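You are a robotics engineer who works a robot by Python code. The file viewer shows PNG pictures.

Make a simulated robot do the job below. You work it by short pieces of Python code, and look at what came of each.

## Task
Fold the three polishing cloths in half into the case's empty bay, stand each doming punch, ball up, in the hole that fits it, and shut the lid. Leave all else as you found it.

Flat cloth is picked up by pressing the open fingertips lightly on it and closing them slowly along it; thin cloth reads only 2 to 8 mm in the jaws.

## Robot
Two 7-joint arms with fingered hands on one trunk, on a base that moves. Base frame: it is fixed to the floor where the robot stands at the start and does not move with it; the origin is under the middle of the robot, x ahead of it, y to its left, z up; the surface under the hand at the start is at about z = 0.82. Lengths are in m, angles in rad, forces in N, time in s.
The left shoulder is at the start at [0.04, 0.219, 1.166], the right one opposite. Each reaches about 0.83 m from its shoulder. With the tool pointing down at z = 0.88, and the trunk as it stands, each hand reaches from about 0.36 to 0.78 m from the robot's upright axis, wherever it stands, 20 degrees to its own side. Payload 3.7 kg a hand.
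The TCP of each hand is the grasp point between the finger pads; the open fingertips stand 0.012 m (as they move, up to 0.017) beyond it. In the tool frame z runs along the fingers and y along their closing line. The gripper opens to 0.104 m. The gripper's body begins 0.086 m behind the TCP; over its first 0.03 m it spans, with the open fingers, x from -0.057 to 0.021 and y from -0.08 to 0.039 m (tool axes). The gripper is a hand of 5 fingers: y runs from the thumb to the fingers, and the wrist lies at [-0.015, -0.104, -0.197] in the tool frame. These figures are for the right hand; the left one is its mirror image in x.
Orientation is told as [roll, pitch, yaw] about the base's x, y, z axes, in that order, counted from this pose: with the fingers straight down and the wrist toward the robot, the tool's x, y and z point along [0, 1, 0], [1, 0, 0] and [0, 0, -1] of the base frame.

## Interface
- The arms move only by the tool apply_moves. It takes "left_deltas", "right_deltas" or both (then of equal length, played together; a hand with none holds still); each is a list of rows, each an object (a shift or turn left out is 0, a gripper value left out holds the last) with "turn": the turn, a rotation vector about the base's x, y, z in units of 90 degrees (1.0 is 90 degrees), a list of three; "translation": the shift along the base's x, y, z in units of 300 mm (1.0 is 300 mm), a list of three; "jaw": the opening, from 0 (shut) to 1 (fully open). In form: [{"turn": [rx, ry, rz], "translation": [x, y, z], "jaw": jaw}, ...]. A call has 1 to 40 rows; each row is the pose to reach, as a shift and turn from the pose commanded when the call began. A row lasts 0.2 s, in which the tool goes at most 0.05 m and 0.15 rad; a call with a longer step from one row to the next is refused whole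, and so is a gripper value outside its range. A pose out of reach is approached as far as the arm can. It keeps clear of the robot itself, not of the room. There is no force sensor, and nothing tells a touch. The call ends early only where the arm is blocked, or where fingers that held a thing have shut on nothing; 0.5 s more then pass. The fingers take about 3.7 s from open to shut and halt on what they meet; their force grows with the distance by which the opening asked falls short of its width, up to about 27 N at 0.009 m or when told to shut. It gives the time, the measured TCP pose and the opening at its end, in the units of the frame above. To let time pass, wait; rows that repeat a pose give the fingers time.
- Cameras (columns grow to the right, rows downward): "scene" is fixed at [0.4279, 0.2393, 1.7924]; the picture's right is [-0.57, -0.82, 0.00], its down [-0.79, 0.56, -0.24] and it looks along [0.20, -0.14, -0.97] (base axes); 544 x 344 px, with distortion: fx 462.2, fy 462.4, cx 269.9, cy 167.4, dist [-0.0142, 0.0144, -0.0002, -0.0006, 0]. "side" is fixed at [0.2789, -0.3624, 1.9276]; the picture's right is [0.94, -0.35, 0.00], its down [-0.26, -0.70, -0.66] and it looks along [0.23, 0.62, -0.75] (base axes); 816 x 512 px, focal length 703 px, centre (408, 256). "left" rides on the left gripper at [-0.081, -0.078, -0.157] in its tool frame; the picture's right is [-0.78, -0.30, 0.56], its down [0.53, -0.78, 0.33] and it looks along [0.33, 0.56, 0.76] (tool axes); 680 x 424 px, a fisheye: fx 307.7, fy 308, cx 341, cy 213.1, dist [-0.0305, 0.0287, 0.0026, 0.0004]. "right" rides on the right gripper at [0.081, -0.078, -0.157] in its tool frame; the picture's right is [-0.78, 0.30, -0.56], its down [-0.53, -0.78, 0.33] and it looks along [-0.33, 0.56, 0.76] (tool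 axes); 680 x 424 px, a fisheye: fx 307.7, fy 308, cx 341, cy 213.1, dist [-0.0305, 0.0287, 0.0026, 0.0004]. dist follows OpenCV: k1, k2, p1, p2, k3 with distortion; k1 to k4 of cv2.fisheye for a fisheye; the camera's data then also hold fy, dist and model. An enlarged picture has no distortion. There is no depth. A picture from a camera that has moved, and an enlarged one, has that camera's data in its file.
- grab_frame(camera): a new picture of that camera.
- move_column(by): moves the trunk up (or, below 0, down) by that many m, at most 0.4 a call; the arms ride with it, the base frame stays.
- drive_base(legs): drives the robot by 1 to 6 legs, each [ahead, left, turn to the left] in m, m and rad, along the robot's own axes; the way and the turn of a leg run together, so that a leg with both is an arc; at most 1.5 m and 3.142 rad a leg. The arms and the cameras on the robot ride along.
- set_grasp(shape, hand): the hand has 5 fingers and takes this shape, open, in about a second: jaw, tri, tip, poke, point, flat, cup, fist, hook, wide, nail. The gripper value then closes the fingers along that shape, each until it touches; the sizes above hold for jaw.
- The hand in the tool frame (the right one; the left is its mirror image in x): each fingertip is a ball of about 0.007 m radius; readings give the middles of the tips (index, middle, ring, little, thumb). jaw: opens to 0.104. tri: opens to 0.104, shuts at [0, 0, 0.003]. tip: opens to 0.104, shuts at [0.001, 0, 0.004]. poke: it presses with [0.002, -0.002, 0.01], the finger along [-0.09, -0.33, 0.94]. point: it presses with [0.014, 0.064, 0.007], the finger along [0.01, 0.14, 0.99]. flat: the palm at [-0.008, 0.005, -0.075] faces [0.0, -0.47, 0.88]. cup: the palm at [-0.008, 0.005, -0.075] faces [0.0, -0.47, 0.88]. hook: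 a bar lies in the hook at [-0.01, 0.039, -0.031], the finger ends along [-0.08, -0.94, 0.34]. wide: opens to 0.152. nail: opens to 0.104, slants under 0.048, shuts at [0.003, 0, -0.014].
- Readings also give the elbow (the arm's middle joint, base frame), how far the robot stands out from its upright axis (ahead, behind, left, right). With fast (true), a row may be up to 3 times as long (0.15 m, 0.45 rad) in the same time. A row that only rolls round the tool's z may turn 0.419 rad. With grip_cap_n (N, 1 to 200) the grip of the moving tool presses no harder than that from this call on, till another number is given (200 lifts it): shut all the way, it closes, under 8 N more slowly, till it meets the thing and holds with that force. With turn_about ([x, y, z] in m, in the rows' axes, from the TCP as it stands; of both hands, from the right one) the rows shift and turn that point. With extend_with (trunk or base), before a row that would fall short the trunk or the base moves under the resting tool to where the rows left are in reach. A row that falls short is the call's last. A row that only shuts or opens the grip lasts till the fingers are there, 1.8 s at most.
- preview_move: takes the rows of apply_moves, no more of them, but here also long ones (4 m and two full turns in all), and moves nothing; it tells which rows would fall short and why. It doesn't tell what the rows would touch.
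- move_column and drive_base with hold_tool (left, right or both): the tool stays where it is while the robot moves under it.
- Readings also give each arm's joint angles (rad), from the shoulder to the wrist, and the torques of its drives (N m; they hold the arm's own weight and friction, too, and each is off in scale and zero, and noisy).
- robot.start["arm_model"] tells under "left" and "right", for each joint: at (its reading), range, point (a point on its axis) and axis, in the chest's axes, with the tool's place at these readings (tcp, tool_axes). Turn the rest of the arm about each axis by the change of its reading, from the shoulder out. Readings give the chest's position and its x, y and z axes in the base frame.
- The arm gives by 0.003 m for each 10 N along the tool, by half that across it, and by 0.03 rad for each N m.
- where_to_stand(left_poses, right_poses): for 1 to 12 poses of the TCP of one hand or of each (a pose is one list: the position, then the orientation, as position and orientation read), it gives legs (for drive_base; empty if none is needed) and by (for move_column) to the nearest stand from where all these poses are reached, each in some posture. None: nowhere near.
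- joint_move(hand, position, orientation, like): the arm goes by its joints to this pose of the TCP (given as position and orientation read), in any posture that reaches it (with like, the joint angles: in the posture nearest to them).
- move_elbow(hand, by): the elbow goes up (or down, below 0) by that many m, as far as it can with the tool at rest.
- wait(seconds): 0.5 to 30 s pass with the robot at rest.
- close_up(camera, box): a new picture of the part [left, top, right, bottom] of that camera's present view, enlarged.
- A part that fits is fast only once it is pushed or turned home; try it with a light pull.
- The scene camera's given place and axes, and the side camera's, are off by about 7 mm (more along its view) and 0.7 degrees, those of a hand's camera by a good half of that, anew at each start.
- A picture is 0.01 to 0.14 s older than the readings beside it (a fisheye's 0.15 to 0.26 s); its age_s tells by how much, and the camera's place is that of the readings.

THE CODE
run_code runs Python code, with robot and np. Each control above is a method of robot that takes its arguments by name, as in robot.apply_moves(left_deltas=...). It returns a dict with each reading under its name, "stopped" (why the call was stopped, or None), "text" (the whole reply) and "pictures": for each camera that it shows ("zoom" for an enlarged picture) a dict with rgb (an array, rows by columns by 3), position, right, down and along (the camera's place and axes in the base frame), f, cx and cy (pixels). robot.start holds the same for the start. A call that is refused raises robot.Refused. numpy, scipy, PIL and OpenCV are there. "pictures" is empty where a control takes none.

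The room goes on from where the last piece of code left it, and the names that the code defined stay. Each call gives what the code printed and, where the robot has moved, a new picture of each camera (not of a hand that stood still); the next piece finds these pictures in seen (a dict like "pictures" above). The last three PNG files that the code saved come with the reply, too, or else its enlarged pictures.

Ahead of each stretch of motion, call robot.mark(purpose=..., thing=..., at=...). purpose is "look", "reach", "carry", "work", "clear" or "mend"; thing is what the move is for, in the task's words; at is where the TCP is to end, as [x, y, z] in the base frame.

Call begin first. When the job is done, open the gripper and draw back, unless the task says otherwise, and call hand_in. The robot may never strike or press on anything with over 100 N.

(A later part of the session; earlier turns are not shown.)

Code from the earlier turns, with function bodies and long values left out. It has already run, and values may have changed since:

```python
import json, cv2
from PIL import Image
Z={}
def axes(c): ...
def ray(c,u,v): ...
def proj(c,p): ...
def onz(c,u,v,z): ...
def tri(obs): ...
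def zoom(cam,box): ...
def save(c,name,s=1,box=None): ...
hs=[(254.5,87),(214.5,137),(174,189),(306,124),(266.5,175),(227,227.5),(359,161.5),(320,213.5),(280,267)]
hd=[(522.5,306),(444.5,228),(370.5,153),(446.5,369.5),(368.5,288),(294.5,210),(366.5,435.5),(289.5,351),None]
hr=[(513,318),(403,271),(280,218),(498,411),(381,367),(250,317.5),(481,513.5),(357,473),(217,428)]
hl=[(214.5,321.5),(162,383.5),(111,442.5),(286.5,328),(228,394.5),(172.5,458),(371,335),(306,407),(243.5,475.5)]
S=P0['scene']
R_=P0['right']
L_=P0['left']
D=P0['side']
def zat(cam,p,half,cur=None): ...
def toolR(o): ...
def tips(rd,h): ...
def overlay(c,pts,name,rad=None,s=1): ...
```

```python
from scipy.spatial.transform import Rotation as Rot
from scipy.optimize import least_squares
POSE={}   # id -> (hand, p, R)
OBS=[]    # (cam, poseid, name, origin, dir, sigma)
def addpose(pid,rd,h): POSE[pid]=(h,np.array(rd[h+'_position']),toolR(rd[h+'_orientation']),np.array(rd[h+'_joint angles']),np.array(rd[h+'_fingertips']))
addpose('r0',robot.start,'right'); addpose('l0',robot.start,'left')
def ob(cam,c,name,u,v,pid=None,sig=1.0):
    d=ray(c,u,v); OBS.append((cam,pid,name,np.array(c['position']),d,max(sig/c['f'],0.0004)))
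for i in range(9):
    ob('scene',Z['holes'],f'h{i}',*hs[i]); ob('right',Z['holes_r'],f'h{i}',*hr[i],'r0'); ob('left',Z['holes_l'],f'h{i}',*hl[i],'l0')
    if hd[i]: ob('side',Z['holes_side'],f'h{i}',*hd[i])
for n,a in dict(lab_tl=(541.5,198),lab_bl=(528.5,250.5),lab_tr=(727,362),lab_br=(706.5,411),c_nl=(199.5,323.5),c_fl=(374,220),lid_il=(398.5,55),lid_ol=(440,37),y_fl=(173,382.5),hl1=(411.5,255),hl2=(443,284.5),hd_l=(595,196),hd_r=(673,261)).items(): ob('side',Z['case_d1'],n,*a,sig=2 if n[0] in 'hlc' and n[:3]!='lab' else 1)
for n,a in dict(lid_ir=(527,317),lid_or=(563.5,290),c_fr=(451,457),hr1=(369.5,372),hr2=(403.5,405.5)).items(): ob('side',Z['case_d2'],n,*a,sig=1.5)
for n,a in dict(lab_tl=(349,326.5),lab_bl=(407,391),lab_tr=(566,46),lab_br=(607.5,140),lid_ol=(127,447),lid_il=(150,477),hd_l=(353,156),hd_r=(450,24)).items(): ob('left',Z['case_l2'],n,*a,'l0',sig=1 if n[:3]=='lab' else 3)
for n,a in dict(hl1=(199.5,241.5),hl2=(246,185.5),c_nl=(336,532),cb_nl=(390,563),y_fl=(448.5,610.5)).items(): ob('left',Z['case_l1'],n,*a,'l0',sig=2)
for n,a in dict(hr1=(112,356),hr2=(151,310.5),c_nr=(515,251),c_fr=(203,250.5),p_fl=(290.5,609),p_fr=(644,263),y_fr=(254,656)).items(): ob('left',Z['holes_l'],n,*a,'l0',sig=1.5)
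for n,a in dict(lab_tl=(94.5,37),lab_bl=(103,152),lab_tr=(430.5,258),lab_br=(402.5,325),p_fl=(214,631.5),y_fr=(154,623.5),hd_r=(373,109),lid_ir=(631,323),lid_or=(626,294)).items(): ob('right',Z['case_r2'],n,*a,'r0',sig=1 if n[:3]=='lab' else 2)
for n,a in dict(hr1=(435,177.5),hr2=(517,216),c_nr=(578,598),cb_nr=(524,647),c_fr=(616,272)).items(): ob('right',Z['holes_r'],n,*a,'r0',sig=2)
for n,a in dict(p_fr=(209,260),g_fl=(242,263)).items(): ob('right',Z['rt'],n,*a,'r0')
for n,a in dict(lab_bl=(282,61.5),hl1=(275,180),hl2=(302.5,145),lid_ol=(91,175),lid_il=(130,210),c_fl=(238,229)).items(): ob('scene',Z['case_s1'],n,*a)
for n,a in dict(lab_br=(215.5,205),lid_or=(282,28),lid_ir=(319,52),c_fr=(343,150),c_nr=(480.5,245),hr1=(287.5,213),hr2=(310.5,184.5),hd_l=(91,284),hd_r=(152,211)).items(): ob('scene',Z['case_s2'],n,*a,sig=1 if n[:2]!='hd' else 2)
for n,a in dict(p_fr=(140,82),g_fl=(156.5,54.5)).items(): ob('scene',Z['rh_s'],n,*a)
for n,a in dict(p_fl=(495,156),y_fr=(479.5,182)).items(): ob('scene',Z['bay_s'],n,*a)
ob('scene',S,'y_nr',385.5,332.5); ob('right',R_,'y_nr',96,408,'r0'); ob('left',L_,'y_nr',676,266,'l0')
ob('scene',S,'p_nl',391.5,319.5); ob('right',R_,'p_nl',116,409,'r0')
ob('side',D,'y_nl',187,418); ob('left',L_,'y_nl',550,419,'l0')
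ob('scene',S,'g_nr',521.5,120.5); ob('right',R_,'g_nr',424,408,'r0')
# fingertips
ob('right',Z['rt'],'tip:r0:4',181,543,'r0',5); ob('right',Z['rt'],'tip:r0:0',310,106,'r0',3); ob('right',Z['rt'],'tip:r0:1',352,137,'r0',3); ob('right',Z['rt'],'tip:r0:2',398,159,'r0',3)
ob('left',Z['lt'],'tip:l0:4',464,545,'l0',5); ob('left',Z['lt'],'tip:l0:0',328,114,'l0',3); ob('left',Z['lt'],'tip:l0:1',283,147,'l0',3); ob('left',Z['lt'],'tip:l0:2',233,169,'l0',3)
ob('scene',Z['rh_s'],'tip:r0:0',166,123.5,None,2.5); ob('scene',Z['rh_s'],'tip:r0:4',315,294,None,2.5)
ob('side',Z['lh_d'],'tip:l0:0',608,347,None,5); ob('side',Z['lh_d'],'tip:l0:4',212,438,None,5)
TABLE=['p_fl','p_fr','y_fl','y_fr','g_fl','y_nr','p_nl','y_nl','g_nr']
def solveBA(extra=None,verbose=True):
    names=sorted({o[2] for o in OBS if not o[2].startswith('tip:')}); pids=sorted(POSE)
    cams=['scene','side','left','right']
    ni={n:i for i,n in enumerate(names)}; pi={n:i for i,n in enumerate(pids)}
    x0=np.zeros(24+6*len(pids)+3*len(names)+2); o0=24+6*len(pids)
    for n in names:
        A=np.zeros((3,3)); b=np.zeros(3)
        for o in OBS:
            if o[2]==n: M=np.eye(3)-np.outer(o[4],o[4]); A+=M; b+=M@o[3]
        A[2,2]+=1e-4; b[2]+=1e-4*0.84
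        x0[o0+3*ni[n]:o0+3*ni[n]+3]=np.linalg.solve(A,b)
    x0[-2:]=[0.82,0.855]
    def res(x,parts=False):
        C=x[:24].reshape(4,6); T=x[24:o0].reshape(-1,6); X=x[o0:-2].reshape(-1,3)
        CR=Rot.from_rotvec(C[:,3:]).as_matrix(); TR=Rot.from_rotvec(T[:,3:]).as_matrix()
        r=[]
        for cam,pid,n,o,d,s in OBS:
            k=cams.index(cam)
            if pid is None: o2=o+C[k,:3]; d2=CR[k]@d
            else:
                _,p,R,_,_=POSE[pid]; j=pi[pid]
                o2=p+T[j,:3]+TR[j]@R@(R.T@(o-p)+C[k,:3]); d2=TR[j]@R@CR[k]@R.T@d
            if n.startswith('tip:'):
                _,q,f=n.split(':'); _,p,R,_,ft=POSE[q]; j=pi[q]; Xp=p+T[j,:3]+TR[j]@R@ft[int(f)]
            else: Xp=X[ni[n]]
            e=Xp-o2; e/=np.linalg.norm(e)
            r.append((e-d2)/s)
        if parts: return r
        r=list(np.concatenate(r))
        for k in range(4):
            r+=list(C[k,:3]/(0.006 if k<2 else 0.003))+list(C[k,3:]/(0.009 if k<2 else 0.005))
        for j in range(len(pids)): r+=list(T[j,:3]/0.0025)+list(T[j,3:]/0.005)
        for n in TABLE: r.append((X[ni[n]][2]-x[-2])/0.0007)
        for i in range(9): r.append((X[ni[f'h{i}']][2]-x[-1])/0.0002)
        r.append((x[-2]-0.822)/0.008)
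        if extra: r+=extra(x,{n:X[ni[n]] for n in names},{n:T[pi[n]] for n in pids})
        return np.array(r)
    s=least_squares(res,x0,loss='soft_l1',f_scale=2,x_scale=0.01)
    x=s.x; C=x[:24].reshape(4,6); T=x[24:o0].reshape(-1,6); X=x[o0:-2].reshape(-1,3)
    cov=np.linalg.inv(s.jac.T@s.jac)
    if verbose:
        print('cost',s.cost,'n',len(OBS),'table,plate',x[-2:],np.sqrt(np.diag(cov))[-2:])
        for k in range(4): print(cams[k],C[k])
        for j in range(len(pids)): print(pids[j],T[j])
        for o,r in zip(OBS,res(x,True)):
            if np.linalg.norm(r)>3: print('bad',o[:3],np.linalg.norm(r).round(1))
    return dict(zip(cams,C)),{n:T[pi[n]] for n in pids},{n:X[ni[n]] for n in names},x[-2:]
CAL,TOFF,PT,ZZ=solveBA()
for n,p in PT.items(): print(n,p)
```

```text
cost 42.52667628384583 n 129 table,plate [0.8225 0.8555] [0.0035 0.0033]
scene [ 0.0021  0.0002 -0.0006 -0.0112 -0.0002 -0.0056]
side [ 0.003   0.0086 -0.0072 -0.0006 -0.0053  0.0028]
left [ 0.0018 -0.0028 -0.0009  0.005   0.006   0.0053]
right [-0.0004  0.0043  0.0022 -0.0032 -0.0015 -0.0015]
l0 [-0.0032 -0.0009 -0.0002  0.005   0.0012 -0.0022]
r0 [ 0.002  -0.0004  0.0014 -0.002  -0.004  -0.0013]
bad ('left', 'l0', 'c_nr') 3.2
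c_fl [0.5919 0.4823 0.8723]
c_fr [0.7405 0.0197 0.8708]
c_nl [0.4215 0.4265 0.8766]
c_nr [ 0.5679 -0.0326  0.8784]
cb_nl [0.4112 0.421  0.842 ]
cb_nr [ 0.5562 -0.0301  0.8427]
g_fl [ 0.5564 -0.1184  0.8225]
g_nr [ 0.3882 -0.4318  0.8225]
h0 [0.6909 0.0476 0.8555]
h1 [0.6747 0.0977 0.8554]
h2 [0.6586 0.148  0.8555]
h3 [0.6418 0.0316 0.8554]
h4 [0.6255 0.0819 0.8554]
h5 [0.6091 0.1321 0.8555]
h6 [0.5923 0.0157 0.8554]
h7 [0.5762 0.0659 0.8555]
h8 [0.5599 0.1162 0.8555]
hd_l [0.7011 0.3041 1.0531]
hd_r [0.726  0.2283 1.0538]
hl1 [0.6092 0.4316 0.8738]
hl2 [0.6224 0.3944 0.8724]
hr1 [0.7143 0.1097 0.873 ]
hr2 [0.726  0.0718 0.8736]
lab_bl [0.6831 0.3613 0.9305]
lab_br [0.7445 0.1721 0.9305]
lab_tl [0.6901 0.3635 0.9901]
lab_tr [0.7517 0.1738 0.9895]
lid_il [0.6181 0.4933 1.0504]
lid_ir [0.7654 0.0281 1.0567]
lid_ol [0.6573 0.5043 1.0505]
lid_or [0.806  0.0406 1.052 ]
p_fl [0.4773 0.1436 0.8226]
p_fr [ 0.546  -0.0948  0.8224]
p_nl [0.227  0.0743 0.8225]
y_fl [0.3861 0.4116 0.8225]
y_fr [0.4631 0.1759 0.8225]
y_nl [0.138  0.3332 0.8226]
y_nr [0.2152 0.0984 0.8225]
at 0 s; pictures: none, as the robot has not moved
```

```python
def fix(cam,c,pid=None,toff=None):
    c=dict(c); k=CAL[cam]; CR=Rot.from_rotvec(k[3:]).as_matrix()
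    if cam in('scene','side'):
        c['position']=np.array(c['position'])+k[:3]; M=CR
    else:
        _,p,R,_,_=POSE[pid]; t=toff if toff is not None else TOFF.get(pid,np.zeros(6)); TR=Rot.from_rotvec(t[3:]).as_matrix()
        c['position']=p+t[:3]+TR@R@(R.T@(np.array(c['position'])-p)+k[:3]); M=TR@R@CR@R.T
    for a in('right','down','along'): c[a]=M@np.array(c[a])
    return c
v=PT['h2']-PT['h0']+PT['h5']-PT['h3']+PT['h8']-PT['h6']; w=PT['h0']-PT['h6']+PT['h1']-PT['h7']+PT['h2']-PT['h8']
print(np.degrees(np.arctan2(-v[0],v[1])),np.degrees(np.arctan2(w[1],w[0])))
TH=np.radians(17.8); A=np.array([np.cos(TH),np.sin(TH),0]); B=np.array([-np.sin(TH),np.cos(TH),0]); UP=np.array([0,0,1.])
def ab(p): p=np.array(p); return np.array([p@A,p@B,p[2]])
def W(a,b,z): return a*A+b*B+z*UP
for n,p in PT.items(): print(n,ab(p))
c=fix('scene',Z['bay_s'])
for n,uv in dict(in_fl=(193,248),in_nl=(317,337),div_f=(359,38),div_n=(474,125),out_nl=(318,350)).items(): print(n,ab(onz(c,*uv,0.875)))
for n,uv in dict(floor_fl=(207,250),floor_nl=(317,330)).items(): print(n,ab(onz(c,*uv,0.830)))
c=fix('scene',S)
for n,uv in dict(g_fr=(423,57.5),t1=(528,135),t2=(513,82),t3=(390,344),tray_nl=(362,105),tray_fl=(286,50),tray_nr=(421,32)).items(): print(n,ab(onz(c,*uv,0.8225)))
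# top-down rectified view
def ortho(c,z,a0=0.1,a1=0.95,b0=-0.65,b1=0.45,res=0.001):
    aa=np.arange(a1,a0,-res); bb=np.arange(b1,b0,-res)
    P=aa[:,None,None]*A+bb[None,:,None]*B+z*UP
    q=(P-c['position'])@axes(c).T; fx=c['f']; fy=c.get('fy',fx); m=c.get('model')
    if m=='fisheye':
        r=np.hypot(q[...,0],q[...,1]); t=np.arctan2(r,q[...,2]); k=c['dist']; td=t*(1+k[0]*t**2+k[1]*t**4+k[2]*t**6+k[3]*t**8)
        x,y=td*q[...,0]/r,td*q[...,1]/r
    else:
        x,y=q[...,0]/q[...,2],q[...,1]/q[...,2]
        if m=='radial':
            k1,k2,p1,p2,k3=c['dist']; r2=x*x+y*y; s=1+k1*r2+k2*r2*r2
            x,y=x*s+2*p1*x*y+p2*(r2+2*x*x), y*s+p1*(r2+2*y*y)+2*p2*x*y
    return cv2.remap(c['rgb'],(c['cx']+fx*x).astype('f4'),(c['cy']+fy*y).astype('f4'),cv2.INTER_CUBIC)
def grid(im,a1=0.95,b1=0.45,res=0.001,step=0.1):
    im=im.copy(); H,Wd=im.shape[:2]; ov=im.copy()
    for a in np.arange(np.floor(a1/step+1e-6)*step,a1-H*res,-step):
        y=int(round((a1-a)/res)); cv2.line(ov,(0,y),(Wd,y),(0,255,255),1); cv2.putText(im,f'{a:.2f}',(2,y-2),0,0.4,(255,255,255),1); cv2.putText(ov,f'{a:.2f}',(2,y-2),0,0.4,(255,255,255),1)
    for b in np.arange(np.floor(b1/step+1e-6)*step,b1-Wd*res,-step):
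        x=int(round((b1-b)/res)); cv2.line(ov,(x,0),(x,H),(0,255,255),1); cv2.putText(im,f'{b:.2f}',(x+2,12),0,0.4,(255,255,255),1); cv2.putText(ov,f'{b:.2f}',(x+2,12),0,0.4,(255,255,255),1)
    return cv2.addWeighted(im,0.7,ov,0.3,0)
save(grid(ortho(fix('scene',S),0.8225)),'a.png')
save(grid(ortho(fix('left',L_,'l0'),0.8225)),'b.png')
save(grid(ortho(fix('right',R_,'r0'),0.8225)),'c.png')
```

```text
17.897323407856327 17.896198664907892
c_fl [0.711  0.2783 0.8723]
c_fr [ 0.7111 -0.2076  0.8708]
c_nl [0.5317 0.2772 0.8766]
c_nr [ 0.5308 -0.2047  0.8784]
cb_nl [0.5202 0.2752 0.842 ]
cb_nr [ 0.5204 -0.1986  0.8427]
g_fl [ 0.4936 -0.2829  0.8225]
g_nr [ 0.2376 -0.5298  0.8225]
h0 [ 0.6724 -0.1659  0.8555]
h1 [ 0.6723 -0.1132  0.8554]
h2 [ 0.6723 -0.0604  0.8555]
h3 [ 0.6207 -0.1661  0.8554]
h4 [ 0.6206 -0.1132  0.8554]
h5 [ 0.6204 -0.0604  0.8555]
h6 [ 0.5688 -0.1662  0.8554]
h7 [ 0.5687 -0.1133  0.8555]
h8 [ 0.5687 -0.0605  0.8555]
hd_l [0.7605 0.0753 1.0531]
hd_r [ 0.761  -0.0046  1.0538]
hl1 [0.7119 0.2247 0.8738]
hl2 [0.7132 0.1853 0.8724]
hr1 [ 0.7136 -0.1139  0.873 ]
hr2 [ 0.7132 -0.1536  0.8736]
lab_bl [0.7608 0.1351 0.9305]
lab_br [ 0.7615 -0.0637  0.9305]
lab_tl [0.7682 0.1352 0.9901]
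lab_tr [ 0.7688 -0.0643  0.9895]
lid_il [0.7393 0.2807 1.0504]
lid_ir [ 0.7374 -0.2072  1.0567]
lid_ol [0.78   0.2792 1.0505]
lid_or [ 0.7799 -0.2077  1.052 ]
p_fl [ 0.4983 -0.0092  0.8226]
p_fr [ 0.4909 -0.2572  0.8224]
p_nl [0.2389 0.0014 0.8225]
y_fl [0.4935 0.2738 0.8225]
y_fr [0.4947 0.0259 0.8225]
y_nl [0.2332 0.275  0.8226]
y_nr [0.235  0.0279 0.8225]
in_fl [0.6991 0.2709 0.875 ]
in_nl [0.5352 0.2612 0.875 ]
div_f [ 0.7014 -0.0184  0.875 ]
div_n [ 0.5362 -0.0172  0.875 ]
out_nl [0.5262 0.2705 0.875 ]
floor_fl [0.6957 0.2717 0.83  ]
floor_nl [0.5424 0.2636 0.83  ]
g_fr [ 0.4964 -0.5279  0.8225]
t1 [ 0.2084 -0.5091  0.8225]
t2 [ 0.2983 -0.6008  0.8225]
t3 [0.2159 0.041  0.8225]
tray_nl [ 0.5438 -0.3449  0.8225]
tray_fl [ 0.7606 -0.3515  0.8225]
tray_nr [ 0.5352 -0.581   0.8225]
at 0 s; pictures: a.png, b.png, c.png
```

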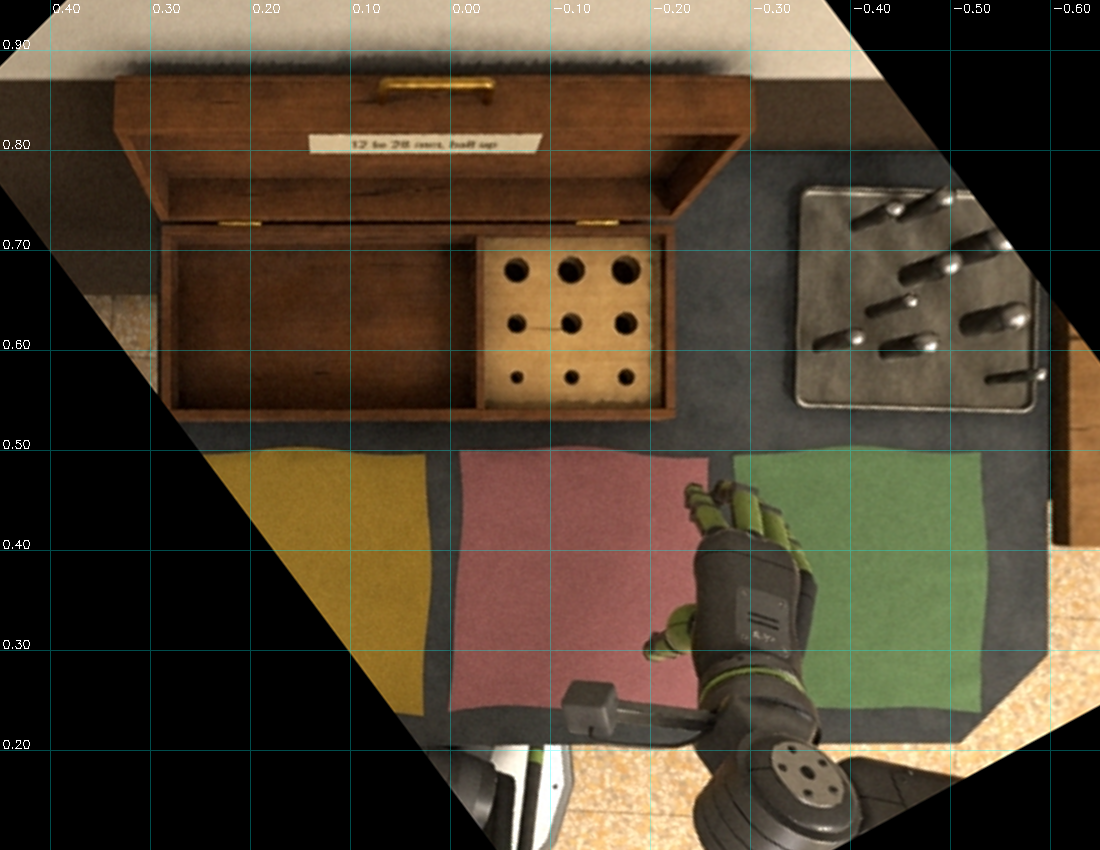

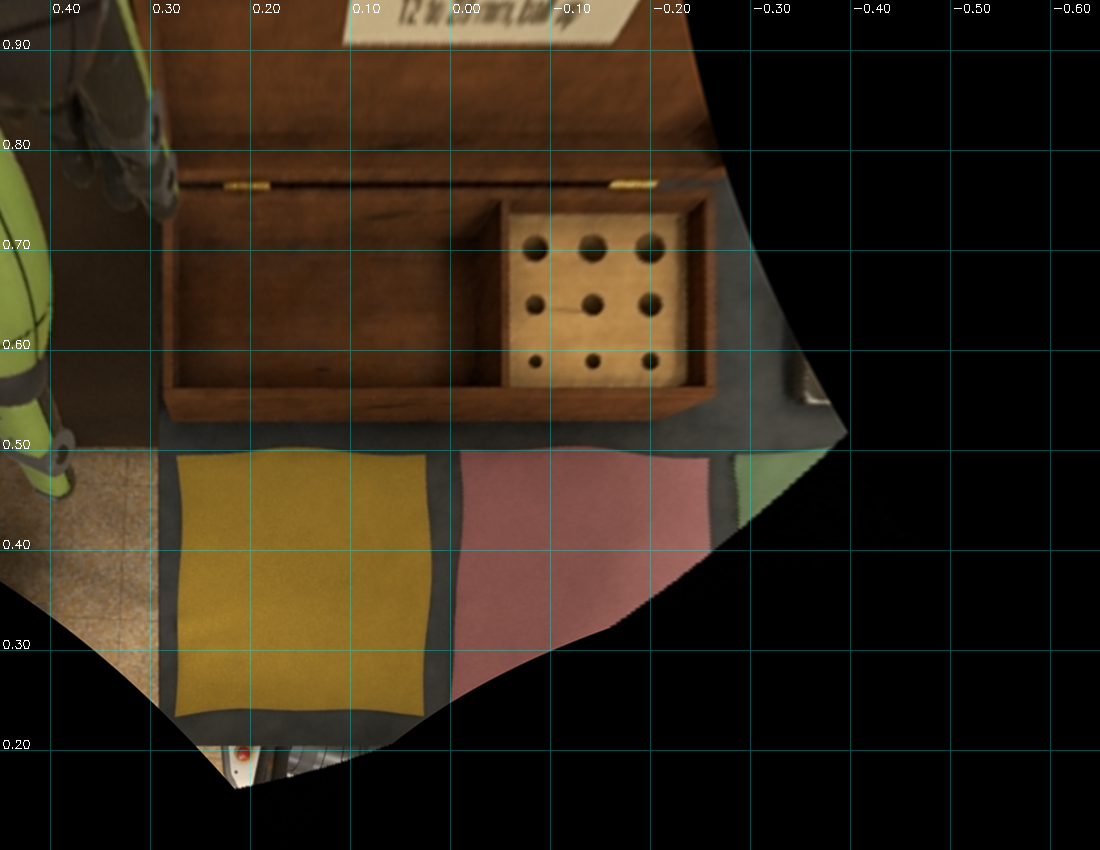

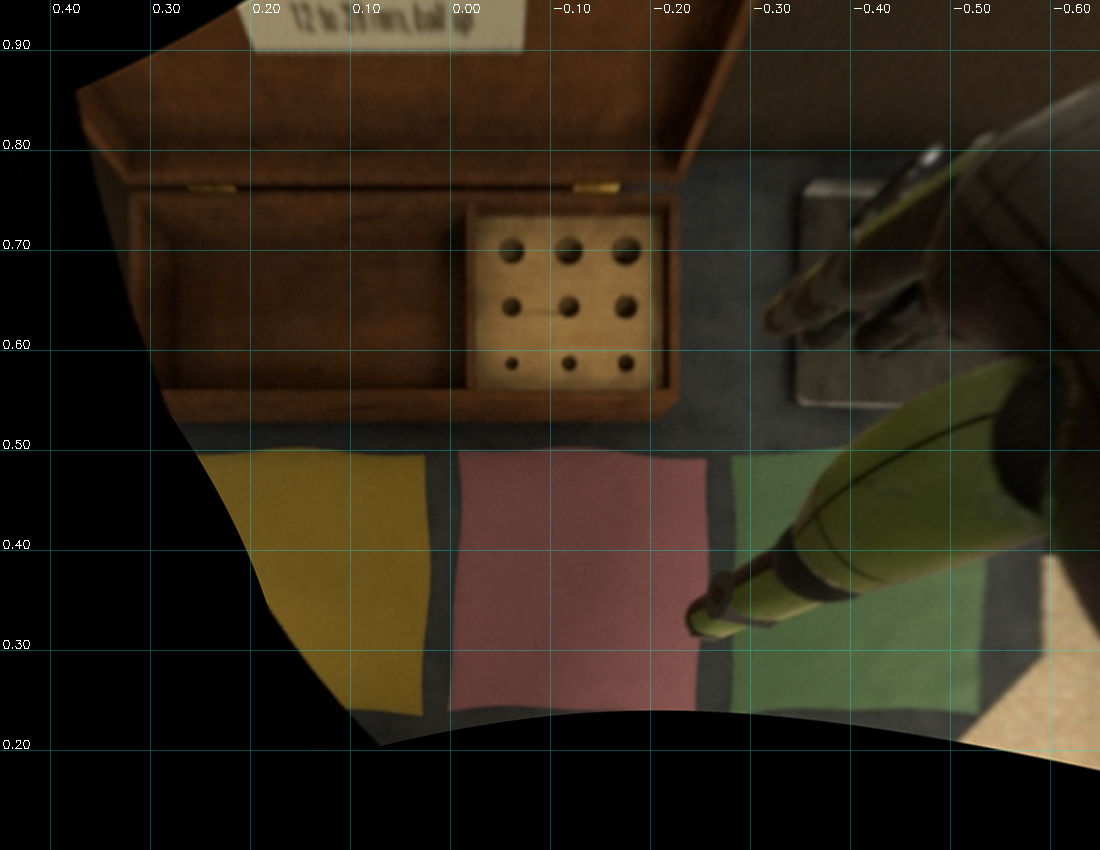

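```python
R0=np.array([[0,1,0],[1,0,0],[0,0,-1.]]).T
def RY(yaw,roll=0,pitch=0):
    "degrees; yaw relative to the table's a axis; roll about a, pitch about b (applied before the yaw)"
    return Rot.from_euler('xyz',[np.radians(roll),np.radians(pitch),TH+np.radians(yaw)]).as_matrix()@R0
def eul(R): return list(Rot.from_matrix(R@R0.T).as_euler('xyz'))
RD=robot.start
CMD={h:[np.array(RD[h+'_position']),toolR(RD[h+'_orientation']),1.0] for h in('left','right')}
def row(h,p,R,j=None):
    d={'translation':[float(x) for x in (np.array(p)-CMD[h][0])/0.3],'turn':[float(x) for x in Rot.from_matrix(R@CMD[h][1].T).as_rotvec()/(np.pi/2)]}
    if j is not None: d['jaw']=float(np.clip(j,0,1))
    return d
def prev(L=None,R=None):
    k={}
    if L: k['left_deltas']=[row('left',*x) for x in L]
    if R: k['right_deltas']=[row('right',*x) for x in R]
    r=robot.preview_move(**k); return r['text']
d=0.082; yw=18
for name,b0 in(('yellow',0.148),('pink',-0.129),('green',-0.407)):
    way=[(0.37,b0,0.95),(0.37,b0,0.835),(0.37,b0,1.03),(0.62,0.125,1.03),(0.68,0.125,0.97),(0.57,0.125,0.85)]
    print(name,prev([(W(a,b+d,z),RY(-yw)) for a,b,z in way],[(W(a,b-d,z),RY(yw)) for a,b,z in way]))
    print(robot.where_to_stand(left_poses=[list(W(a,b+d,z))+eul(RY(-yw)) for a,b,z in way],right_poses=[list(W(a,b-d,z))+eul(RY(yw)) for a,b,z in way])['text'])
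```

```text
yellow left hand would fall short: row 1, 2, 3 (row 1: joint 4 at its end (1 is at the shoulder); short by 0.065 m and 0.0 rad; another posture of the arm reaches the last pose; with extend_with the robot looks for a place from which the rows are in reach)
right hand would fall short: row 5, 6 (row 5: joint 2 at its end (1 is at the shoulder); short by 0.083 m and 0.0 rad; another posture of the arm reaches the last pose; with extend_with the robot looks for a place from which the rows are in reach)
left fingertips at the last pose, as now bent (base frame): [[0.536, 0.364, 0.848], [0.537, 0.381, 0.847], [0.538, 0.398, 0.851], [0.535, 0.413, 0.87], [0.419, 0.37, 0.849]]
right fingertips at the last pose, as now bent (base frame): [[0.572, 0.253, 0.848], [0.583, 0.24, 0.847], [0.593, 0.226, 0.851], [0.6, 0.213, 0.87], [0.481, 0.18, 0.849]]
legs: [[0.15, -0.075, 0.0], [0.0, 0.0, 0.524]]
by: 0.0
pink left hand would fall short: row 1 (row 1: joint 4 at its end (1 is at the shoulder); short by 0.2 m and 0.0 rad; another posture of the arm reaches the last pose; with extend_with the robot looks for a place from which the rows are in reach)
right hand would fall short: row 5, 6 (row 5: joint 2 at its end (1 is at the shoulder); short by 0.083 m and 0.0 rad; another posture of the arm reaches the last pose; with extend_with the robot looks for a place from which the rows are in reach)
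left fingertips at the last pose, as now bent (base frame): [[0.536, 0.364, 0.848], [0.537, 0.381, 0.847], [0.538, 0.398, 0.851], [0.535, 0.413, 0.87], [0.419, 0.37, 0.849]]
right fingertips at the last pose, as now bent (base frame): [[0.572, 0.253, 0.848], [0.583, 0.24, 0.847], [0.593, 0.226, 0.851], [0.6, 0.213, 0.87], [0.481, 0.18, 0.849]]
legs: [[0.0, 0.075, 0.0], [0.0, 0.0, 0.262]]
by: 0.0
green right hand would fall short: row 1, 2, 3, 4, 5, 6 (row 1: joint 7 at its end (1 is at the shoulder); short by 0.063 m and 0.105 rad; another posture of the arm reaches the last pose; with extend_with the robot looks for a place from which the rows are in reach)
left fingertips at the last pose, as now bent (base frame): [[0.536, 0.364, 0.848], [0.537, 0.381, 0.847], [0.538, 0.398, 0.851], [0.535, 0.413, 0.87], [0.419, 0.37, 0.849]]
right fingertips at the last pose, as now bent (base frame): [[0.572, 0.253, 0.848], [0.583, 0.24, 0.847], [0.593, 0.226, 0.851], [0.6, 0.213, 0.87], [0.481, 0.18, 0.849]]
legs: [[0.15, 0.0, 0.0]]
by: 0.0
at 0 s; pictures: scene, side
```

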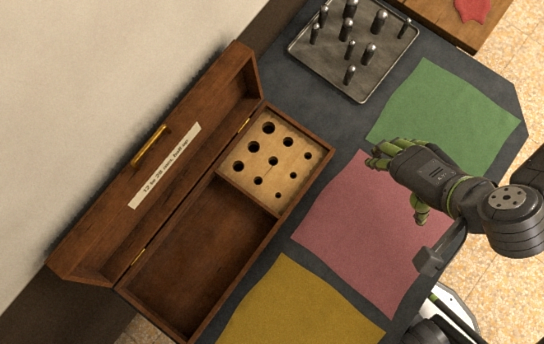

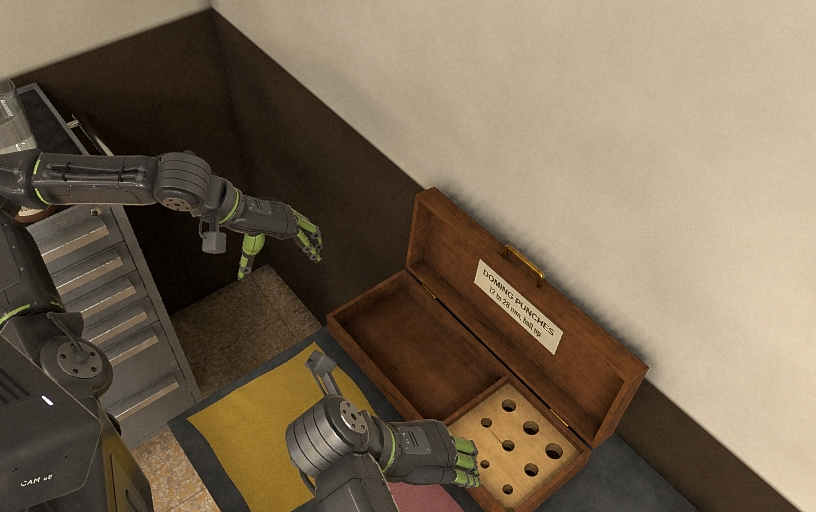

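```python
Dc=fix('side',D); Sc=fix('scene',S)
for n,uv in dict(cab_floor1=(201,400),cab_floor2=(135,440),room_corner=(268,265)).items(): print(n,onz(Dc,*uv,0),ab(onz(Dc,*uv,0)))
for z in (0.7,0.8,0.9,1.0): print(z,onz(Dc,35,85,z),onz(Dc,120,205,z))
AM=robot.start['arm_model']
def fk(h,q,full=False):
    m=AM[h]; R=np.eye(3); t=np.zeros(3); pts=[]; axs=[]
    for i in range(7):
        p=np.array(m['point'][i]); a=np.array(m['axis'][i]); a=a/np.linalg.norm(a)
        pts.append(R@p+t); axs.append(R@a)
        th=q[i]-m['at'][i]; K=np.array([[0,-a[2],a[1]],[a[2],0,-a[0]],[-a[1],a[0],0]])
        Ri=np.eye(3)+np.sin(th)*K+(1-np.cos(th))*K@K
        t=t+R@(p-Ri@p); R=R@Ri
    P=R@np.array(m['tcp'])+t; RR=R@np.array(m['tool_axes']).T
    return (P,RR,np.array(pts),np.array(axs)) if full else (P,RR)
print(fk('right',RD['right_joint angles']), toolR(RD['right_orientation']))
zoom('side',[0,250,260,512]); zoom('scene',[380,220,544,344]); zoom('side',[0,50,240,280]);
```

```text
cab_floor1 [0.0795 0.8975 0.    ] [0.3501 0.8303 0.    ]
cab_floor2 [-0.1253  0.831   0.    ] [0.1348 0.8296 0.    ]
room_corner [ 0.397  1.365 -0.   ] [ 0.7953  1.1783 -0.    ]
0.7 [-0.1278  1.6587  0.7   ] [0.0573 1.0561 0.7   ]
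0.8 [-0.0942  1.4938  0.8   ] [0.0757 0.9406 0.8   ]
0.9 [-0.0606  1.3289  0.9   ] [0.0941 0.825  0.9   ]
1.0 [-0.0271  1.1639  1.    ] [0.1125 0.7095 1.    ]
(array([ 0.4227, -0.0091, -0.0744]), array([[-0.0083,  1.    , -0.0031],
       [ 1.    ,  0.0083,  0.0074],
       [ 0.0074, -0.0031, -1.    ]])) [[-0.007  1.    -0.005]
 [ 1.     0.007  0.002]
 [ 0.002 -0.005 -1.   ]]
at 0 s; pictures: 026_zoom.png, 027_zoom.png, 028_zoom.png
```

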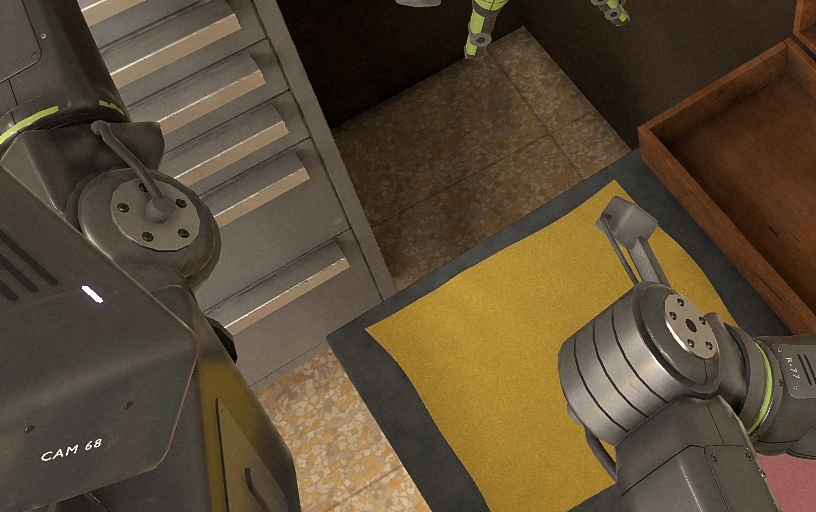

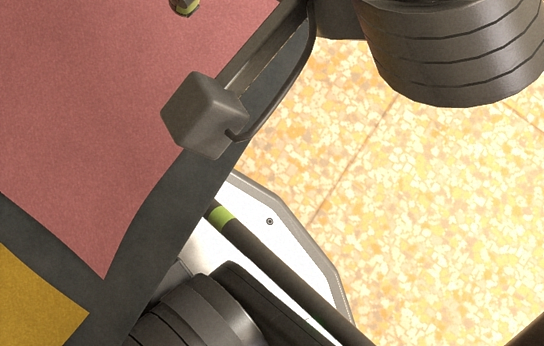

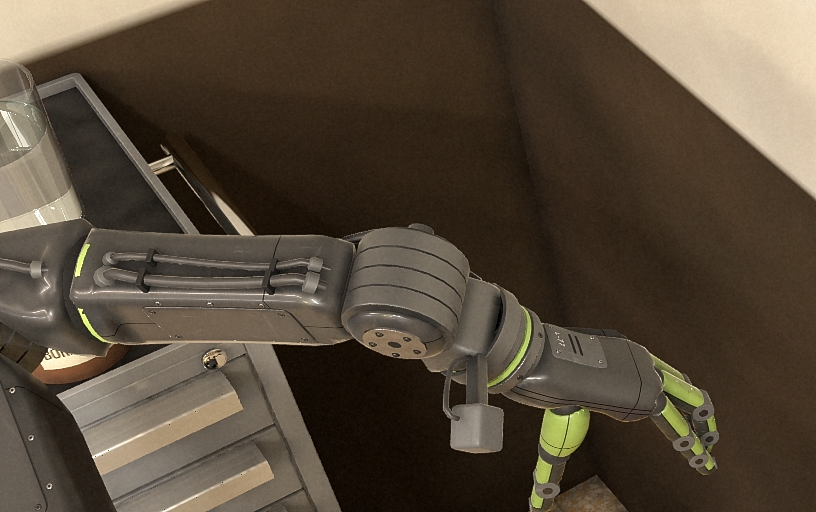

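```python
LIM={h:np.array(AM[h]['range']) for h in AM}
def ik(h,P,R,q0,it=60,center=0.0):
    q=np.array(q0,float); lo,hi=LIM[h].T
    for k in range(it):
        p,r,pts,axs=fk(h,q,True)
        e=np.r_[P-p,Rot.from_matrix(R@r.T).as_rotvec()*0.3]
        J=np.vstack([np.cross(axs,p-pts).T,axs.T*0.3])
        Ji=J.T@np.linalg.inv(J@J.T+1e-4*np.eye(6))
        dq=Ji@e
        if center and k<it-6:
            g=np.exp(-(q-lo)/0.2)-np.exp(-(hi-q)/0.2)
            dq+=(np.eye(7)-Ji@J)@g*center
        elif np.linalg.norm(e)<2e-4: break
        m=np.abs(dq).max()
        if m>0.3: dq*=0.3/m
        q=np.clip(q+dq,lo,hi)
    p,r=fk(h,q); err=np.linalg.norm(np.r_[P-p,Rot.from_matrix(R@r.T).as_rotvec()*0.3])
    return q,err,min((q-lo).min(),(hi-q).min())
def tochest(p,R,base):
    x,y,th,z=base; Rz=Rot.from_euler('z',-th).as_matrix()
    return Rz@(np.array(p)-[x+0.001,y+0.002,z]),Rz@R
def follow(h,way,base,q0,step=0.05,center=0.3):
    q=np.array(q0); p0,r0=fk(h,q); out=[]
    for p,R in way:
        p1,r1=tochest(p,R,base); n=int(max(np.linalg.norm(p1-p0)/step,Rot.from_matrix(r1@r0.T).magnitude()/0.2))+1
        rv=Rot.from_matrix(r1@r0.T).as_rotvec(); me=0; mm=9
        for i in range(1,n+1):
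            q,e,m=ik(h,p0+(p1-p0)*i/n,Rot.from_rotvec(rv*i/n).as_matrix()@r0,q,it=12,center=center); me=max(me,e); mm=min(mm,m)
        out.append((q.copy(),me,mm,fk(h,q,True)[2][3])); p0,r0=p1,r1
    return out
import time
t=time.time()
for name,b0,bases in(('yellow',0.148,[(0,0.12),(-0.04,0.12),(0,0),(-0.04,0)]),('pink',-0.129,[(0,0),(-0.04,0),(0,-0.1)]),('green',-0.407,[(0,0),(0,-0.14),(-0.04,-0.14)])):
    way=[(0.37,b0,0.95),(0.37,b0,0.835),(0.42,b0,1.02),(0.62,0.125,1.02),(0.68,0.125,0.97),(0.57,0.125,0.85)]
    for ba,bb in bases:
        base=(*W(ba,bb,0)[:2],TH,1.165)
        for h,s in(('left',1),('right',-1)):
            o=follow(h,[(W(a,b+s*d,z),RY(-s*yw)) for a,b,z in way],base,RD[h+'_joint angles'])
            print(name,ba,bb,h,'err',[round(x[1],3) for x in o],'marg',[round(x[2],2) for x in o],o[1][0].round(2),o[1][3].round(2))
print(time.time()-t)
```

```text
yellow 0 0.12 left err [np.float64(0.001), np.float64(0.0), np.float64(0.0), np.float64(0.0), np.float64(0.0), np.float64(0.0)] marg [np.float64(0.0), np.float64(0.08), np.float64(0.15), np.float64(0.4), np.float64(0.72), np.float64(0.81)] [ 0.83  0.84 -1.32  2.33  0.42 -1.36  1.13] [ 0.21  0.44 -0.15]
yellow 0 0.12 right err [np.float64(0.0), np.float64(0.0), np.float64(0.0), np.float64(0.0), np.float64(0.0), np.float64(0.0)] marg [np.float64(0.13), np.float64(0.15), np.float64(0.22), np.float64(0.45), np.float64(0.35), np.float64(0.51)] [ 1.44  0.58 -1.98  2.27 -2.65  1.28 -1.48] [ 0.31 -0.38 -0.04]
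yellow -0.04 0.12 left err [np.float64(0.0), np.float64(0.0), np.float64(0.0), np.float64(0.0), np.float64(0.0), np.float64(0.0)] marg [np.float64(0.09), np.float64(0.22), np.float64(0.29), np.float64(0.54), np.float64(0.55), np.float64(0.68)] [ 0.83  0.8  -1.25  2.2   0.49 -1.31  1.02] [ 0.22  0.43 -0.15]
yellow -0.04 0.12 right err [np.float64(0.0), np.float64(0.0), np.float64(0.0), np.float64(0.0), np.float64(0.0), np.float64(0.0)] marg [np.float64(0.26), np.float64(0.28), np.float64(0.35), np.float64(0.4), np.float64(0.08), np.float64(0.29)] [ 1.42  0.59 -1.9   2.14 -2.59  1.19 -1.62] [ 0.31 -0.38 -0.05]
yellow 0 0 left err [np.float64(0.0), np.float64(0.0), np.float64(0.0), np.float64(0.0), np.float64(0.0), np.float64(0.0)] marg [np.float64(0.05), np.float64(0.07), np.float64(0.15), np.float64(0.39), np.float64(0.74), np.float64(0.85)] [ 0.34  1.19 -0.76  2.34  0.61 -1.05  0.78] [ 0.1   0.51 -0.12]
yellow 0 0 right err [np.float64(0.0), np.float64(0.0), np.float64(0.0), np.float64(0.0), np.float64(0.0), np.float64(0.0)] marg [np.float64(0.4), np.float64(0.39), np.float64(0.48), np.float64(0.53), np.float64(0.36), np.float64(0.45)] [ 1.54  0.12 -2.01  2.01 -2.48  1.31 -1.28] [ 0.36 -0.24 -0.02]
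yellow -0.04 0 left err [np.float64(0.0), np.float64(0.0), np.float64(0.0), np.float64(0.0), np.float64(0.0), np.float64(0.0)] marg [np.float64(0.16), np.float64(0.21), np.float64(0.29), np.float64(0.52), np.float64(0.68), np.float64(0.86)] [ 0.41  1.09 -0.74  2.21  0.68 -1.09  0.66] [ 0.12  0.49 -0.14]
yellow -0.04 0 right err [np.float64(0.0), np.float64(0.0), np.float64(0.0), np.float64(0.0), np.float64(0.025), np.float64(0.517)] marg [np.float64(0.43), np.float64(0.41), np.float64(0.53), np.float64(0.43), np.float64(0.0), np.float64(0.0)] [ 1.51  0.16 -1.97  1.9  -2.46  1.23 -1.42] [ 0.35 -0.25 -0.03]
pink 0 0 left err [np.float64(0.003), np.float64(0.0), np.float64(0.0), np.float64(0.0), np.float64(0.0), np.float64(0.0)] marg [np.float64(0.0), np.float64(0.36), np.float64(0.43), np.float64(0.52), np.float64(0.97), np.float64(0.88)] [ 1.38  0.24 -1.87  2.06  0.58 -1.4   1.7 ] [ 0.34  0.27 -0.06]
pink 0 0 right err [np.float64(0.0), np.float64(0.0), np.float64(0.0), np.float64(0.0), np.float64(0.0), np.float64(0.0)] marg [np.float64(0.04), np.float64(0.06), np.float64(0.13), np.float64(0.33), np.float64(0.36), np.float64(0.46)] [ 1.28  1.22 -1.82  2.35 -2.64  0.94 -1.96] [ 0.16 -0.51 -0.04]
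pink -0.04 0 left err [np.float64(0.0), np.float64(0.0), np.float64(0.0), np.float64(0.0), np.float64(0.0), np.float64(0.0)] marg [np.float64(0.05), np.float64(0.48), np.float64(0.55), np.float64(0.67), np.float64(0.68), np.float64(0.92)] [ 1.31  0.28 -1.77  1.95  0.58 -1.35  1.53] [ 0.34  0.29 -0.08]
pink -0.04 0 right err [np.float64(0.0), np.float64(0.0), np.float64(0.0), np.float64(0.0), np.float64(0.025), np.float64(0.634)] marg [np.float64(0.17), np.float64(0.2), np.float64(0.27), np.float64(0.43), np.float64(0.0), np.float64(0.0)] [ 1.31  1.16 -1.79  2.22 -2.54  0.9  -2.04] [ 0.18 -0.5  -0.04]
pink 0 -0.1 left err [np.float64(0.003), np.float64(0.0), np.float64(0.0), np.float64(0.0), np.float64(0.0), np.float64(0.0)] marg [np.float64(0.0), np.float64(0.15), np.float64(0.22), np.float64(0.37), np.float64(0.91), np.float64(1.0)] [ 1.1   0.64 -1.62  2.27  0.44 -1.41  1.38] [ 0.28  0.39 -0.12]
pink 0 -0.1 right err [np.float64(0.0), np.float64(0.0), np.float64(0.0), np.float64(0.0), np.float64(0.04), np.float64(0.0)] marg [np.float64(0.06), np.float64(0.08), np.float64(0.15), np.float64(0.19), np.float64(0.06), np.float64(0.03)] [ 1.35  0.83 -1.9   2.34 -2.69  1.2  -1.67] [ 0.26 -0.44 -0.06]
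green 0 0 left err [np.float64(0.137), np.float64(0.148), np.float64(0.144), np.float64(0.044), np.float64(0.0), np.float64(0.0)] marg [np.float64(0.0), np.float64(0.0), np.float64(0.0), np.float64(0.0), np.float64(0.97), np.float64(0.9)] [ 1.13 -0.4  -1.64  1.01  0.53 -1.39  1.39] [ 0.29  0.08 -0.12]
green 0 0 right err [np.float64(0.14), np.float64(0.171), np.float64(0.153), np.float64(0.071), np.float64(0.0), np.float64(0.0)] marg [np.float64(0.0), np.float64(0.0), np.float64(0.0), np.float64(0.0), np.float64(0.36), np.float64(0.45)] [ 1.93  1.75 -2.29  1.76 -1.45  0.61 -3.  ] [ 0.   -0.54 -0.03]
green 0 -0.14 left err [np.float64(0.002), np.float64(0.0), np.float64(0.0), np.float64(0.0), np.float64(0.0), np.float64(0.0)] marg [np.float64(0.0), np.float64(0.21), np.float64(0.23), np.float64(0.4), np.float64(0.82), np.float64(0.95)] [ 1.38 -0.19 -1.85  1.63  0.7  -1.38  1.7 ] [ 0.34  0.14 -0.06]
green 0 -0.14 right err [np.float64(0.0), np.float64(0.0), np.float64(0.0), np.float64(0.01), np.float64(0.102), np.float64(0.071)] marg [np.float64(0.1), np.float64(0.24), np.float64(0.15), np.float64(0.0), np.float64(0.0), np.float64(0.0)] [ 1.35  1.6  -1.86  2.16 -2.23  0.56 -2.57] [ 0.05 -0.54 -0.01]
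green -0.04 -0.14 left err [np.float64(0.0), np.float64(0.0), np.float64(0.0), np.float64(0.0), np.float64(0.0), np.float64(0.0)] marg [np.float64(0.04), np.float64(0.23), np.float64(0.25), np.float64(0.4), np.float64(0.21), np.float64(0.69)] [ 1.36 -0.17 -1.81  1.52  0.71 -1.31  1.58] [ 0.34  0.15 -0.07]
green -0.04 -0.14 right err [np.float64(0.0), np.float64(0.0), np.float64(0.0), np.float64(0.14), np.float64(0.137), np.float64(0.144)] marg [np.float64(0.19), np.float64(0.23), np.float64(0.13), np.float64(0.0), np.float64(0.0), np.float64(0.0)] [ 1.4   1.48 -1.86  2.05 -2.15  0.57 -2.62] [ 0.08 -0.54 -0.01]
1.0861761569976807
at 0 s; pictures: none, as the robot has not moved
```

```python
def emu(p,R,base):
    x,y,th=base[:3]; Rz=Rot.from_euler('z',-th).as_matrix(); return Rz@(np.array(p)-[x,y,0]),Rz@R
def HR(h,yaw,roll,pitch=0):
    s=1 if h=='left' else -1
    return RY(-s*yaw,-s*roll,pitch)
print(HR('right',0,6)@np.array([0,0,-1.])@B)
def test(b0,base,d,yaw,roll):
    way=[(0.37,b0,0.95),(0.37,b0,0.835),(0.44,b0,1.02),(0.56,0.125,1.02),(0.56,0.125,0.96),(0.665,0.125,0.86),(0.62,0.125,0.98)]
    t=prev([emu(W(a,b+d,z),HR('left',yaw,roll),base) for a,b,z in way],[emu(W(a,b-d,z),HR('right',yaw,roll),base) for a,b,z in way])
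    return '\n'.join(l for l in t.split('\n') if 'fingertips' not in l)
for ba,bb in((-0.03,0.04),(-0.04,0.08)):
    base=(*W(ba,bb,0)[:2],TH)
    for d,yaw,roll in((0.085,0,0),(0.085,8,6),(0.085,12,8)):
        print(ba,bb,d,yaw,roll,test(0.148,base,d,yaw,roll))
    print('pink',test(-0.129,base,0.085,8,6))
```

```text
-0.10452846326765346
-0.03 0.04 0.085 0 0 every row is in reach
-0.03 0.04 0.085 8 6 every row is in reach
-0.03 0.04 0.085 12 8 every row is in reach
pink every row is in reach
-0.04 0.08 0.085 0 0 every row is in reach
-0.04 0.08 0.085 8 6 every row is in reach
-0.04 0.08 0.085 12 8 every row is in reach
pink every row is in reach
at 0 s; pictures: scene, side
```

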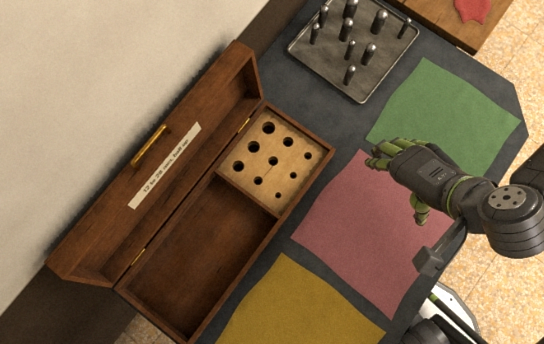

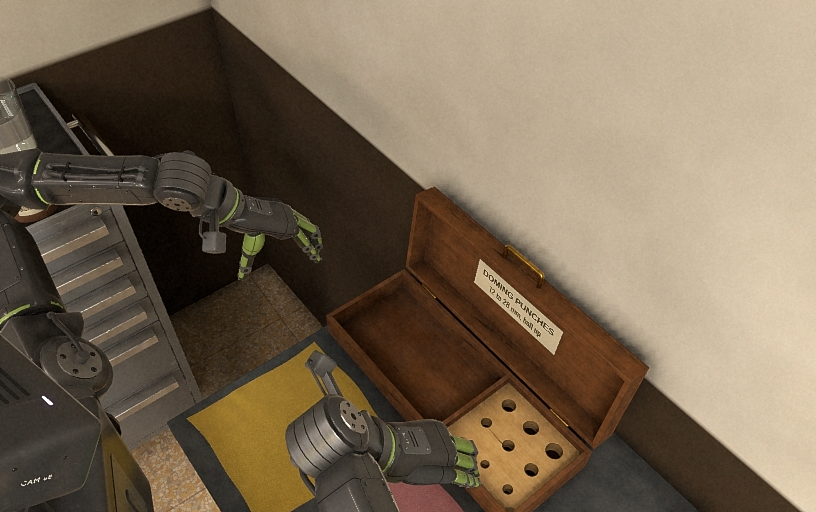

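```python
from scipy.interpolate import PchipInterpolator
def show(r):
    s=f"t={r['time']} stop={r['stopped']} base={r['robot x, y, heading']} chest={r['chest position']}"
    for h in('left','right'):
        p=np.array(r[h+'_position']); R=toolR(r[h+'_orientation'])
        s+=f"\n {h}: ab={ab(p)} d={(ab(p)-ab(CMD[h][0]))*1000} dR={np.degrees(Rot.from_matrix(R@CMD[h][1].T).as_rotvec()).round(2)} open={r[h+'_opening']} q={r[h+'_joint angles']} tq={r[h+'_joint torques']}"
    print(s)
def sync(r,hands=('left','right')):
    for h in hands: CMD[h][0]=np.array(r[h+'_position']); CMD[h][1]=toolR(r[h+'_orientation'])
def drive(a,b,th=TH):
    global RD
    x,y,t0=RD['robot x, y, heading']; dlt=W(a,b,0)[:2]-[x,y]; dt=th-t0; m=t0+dt/2
    v=np.array([[np.cos(m),np.sin(m)],[-np.sin(m),np.cos(m)]])@dlt
    RD=robot.drive_base(legs=[[float(v[0]),float(v[1]),float(dt)]]); sync(RD); show(RD); return RD
def plan(ways,v=0.2,w=0.6,acc=0.5,minrows=1):
    """ways: {hand:[(p,R,jaw),...]} of equal length; smooth path through all, eased at both ends"""
    hs_=list(ways); n=len(ways[hs_[0]]); Y={}
    for h in hs_:
        pts=[(CMD[h][0],CMD[h][1],CMD[h][2])]; 
        for x in ways[h]:
            pts.append((np.array(x[0]),x[1] if x[1] is not None else pts[-1][1],x[2] if len(x)>2 and x[2] is not None else pts[-1][2]))
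        Y[h]=np.array([np.r_[ab(p),Rot.from_matrix(R@CMD[h][1].T).as_rotvec(),j] for p,R,j in pts])
    def dur(Ys): return np.max([np.maximum(np.maximum(np.linalg.norm(np.diff(y[:,:3],axis=0),axis=1)/v,np.linalg.norm(np.diff(y[:,3:6],axis=0),axis=1)/w),np.abs(np.diff(y[:,6]))*3.2) for y in Ys],axis=0)
    s=np.r_[0,np.cumsum(np.maximum(dur(Y.values()),1e-3))]
    F={h:PchipInterpolator(s,Y[h]) for h in hs_}
    ss=np.linspace(0,s[-1],400); T=np.r_[0,np.cumsum(np.maximum(dur([F[h](ss) for h in hs_]),1e-7))]
    Tt=T[-1]; ta=min(acc,Tt); N=max(int(np.ceil((Tt+ta)/0.2)),minrows); tt=np.arange(1,N+1)/N*(Tt+ta)
    u=np.where(tt<ta,tt**2/(2*ta),np.where(tt>Tt,Tt-(Tt+ta-tt)**2/(2*ta),tt-ta/2))
    sk=np.interp(u,T,ss); out={}
    for h in hs_:
        out[h]=[(W(*y[:3]),Rot.from_rotvec(y[3:6]).as_matrix()@CMD[h][1],float(np.clip(y[6],0,1))) for y in F[h](sk)]
    return out
def run(rows,quiet=False,**kw):
    global RD
    n=len(next(iter(rows.values())))
    for i in range(0,n,40):
        k={h+'_deltas':[row(h,*x) for x in rows[h][i:i+40]] for h in rows}
        RD=robot.apply_moves(**k,**kw)
        for h in rows:
            x=rows[h][i:i+40][-1]; CMD[h]=[np.array(x[0]),x[1],x[2] if x[2] is not None else CMD[h][2]]
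        if RD['stopped']: print('STOPPED',RD['text']); break
    if not quiet: show(RD)
    return RD
def check(rows):
    n=len(next(iter(rows.values()))); idx=np.unique(np.linspace(0,n-1,min(n,40)).round().astype(int))
    t=robot.preview_move(**{h+'_deltas':[row(h,*rows[h][i]) for i in idx] for h in rows})['text']
    t='\n'.join(l for l in t.split('\n') if 'fingertips' not in l); ok='every row is in reach' in t
    if not ok: print(t)
    return ok
def go(ways,v=0.2,w=0.6,acc=0.5,minrows=1,**kw):
    rows=plan(ways,v,w,acc,minrows)
    if not check(rows): raise RuntimeError('not in reach')
    return run(rows,**kw)
def mark(p,t,at): robot.mark(purpose=p,thing=t,at=[float(x) for x in at])
mark('reach','yellow polishing cloth',W(0.368,0.148,0.84))
r=drive(-0.035,0.05); print(r['text'])
```

```text
t=2.0 stop=None base=[-0.0484, 0.0366, 0.308] chest=[-0.0488, 0.0378, 1.1651]
 left: ab=[0.316  0.4414 1.0813] d=[0. 0. 0.] dR=[0. 0. 0.] open=0.1036 q=[0.799, 1.936, -0.524, 2.244, 1.651, -1.073, 0.539] tq=[1.93, 6.17, 7.52, -1.88, -0.52, 0.67, 0.09]
 right: ab=[0.389  0.043  1.0891] d=[0. 0. 0.] dR=[0. 0. 0.] open=0.1036 q=[1.834, 0.368, -1.417, 2.004, -1.887, 1.719, -1.562] tq=[15.32, 2.96, 5.96, -1.36, -1.18, -0.27, -0.01]
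time: 2.0
left_position: [0.1659, 0.5169, 1.0813]
left_orientation: [-0.009, 0.002, 0.319]
left_opening: 0.1036
left_shape: jaw
left_fingertips: [[-0.0052, 0.0573, 0.0035], [0.0109, 0.0592, 0.0036], [0.0276, 0.0606, 0.0003], [0.043, 0.0568, -0.0194], [0.0001, -0.0591, 0.0018]]
left_joint angles: [0.799, 1.936, -0.524, 2.244, 1.651, -1.073, 0.539]
left_joint torques: [1.93, 6.17, 7.52, -1.88, -0.52, 0.67, 0.09]
left_elbow: [-0.229, 0.523, 1.25]
right_position: [0.3572, 0.1598, 1.0891]
right_orientation: [0.002, 0.007, 0.319]
right_opening: 0.1036
right_shape: jaw
right_fingertips: [[0.0061, 0.058, 0.0036], [-0.0114, 0.0589, 0.0043], [-0.028, 0.0589, 0.0006], [-0.0432, 0.0577, -0.0191], [-0.0005, -0.0583, 0.002]]
right_joint angles: [1.834, 0.368, -1.417, 2.004, -1.887, 1.719, -1.562]
right_joint torques: [15.32, 2.96, 5.96, -1.36, -1.18, -0.27, -0.01]
right_elbow: [0.363, -0.1631, 1.2471]
trunk travel left (down, up): [-0.403, 0.069]
robot x, y, heading: [-0.0484, 0.0366, 0.308]
stands out: [0.5, 0.34, 0.6, 0.38]
chest position: [-0.0488, 0.0378, 1.1651]
chest axes: [[0.9518, 0.3067, -0.0008], [-0.3067, 0.9518, -0.0018], [0.0002, 0.0019, 1.0]]
at 2 s; pictures: scene, right, left, side
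```

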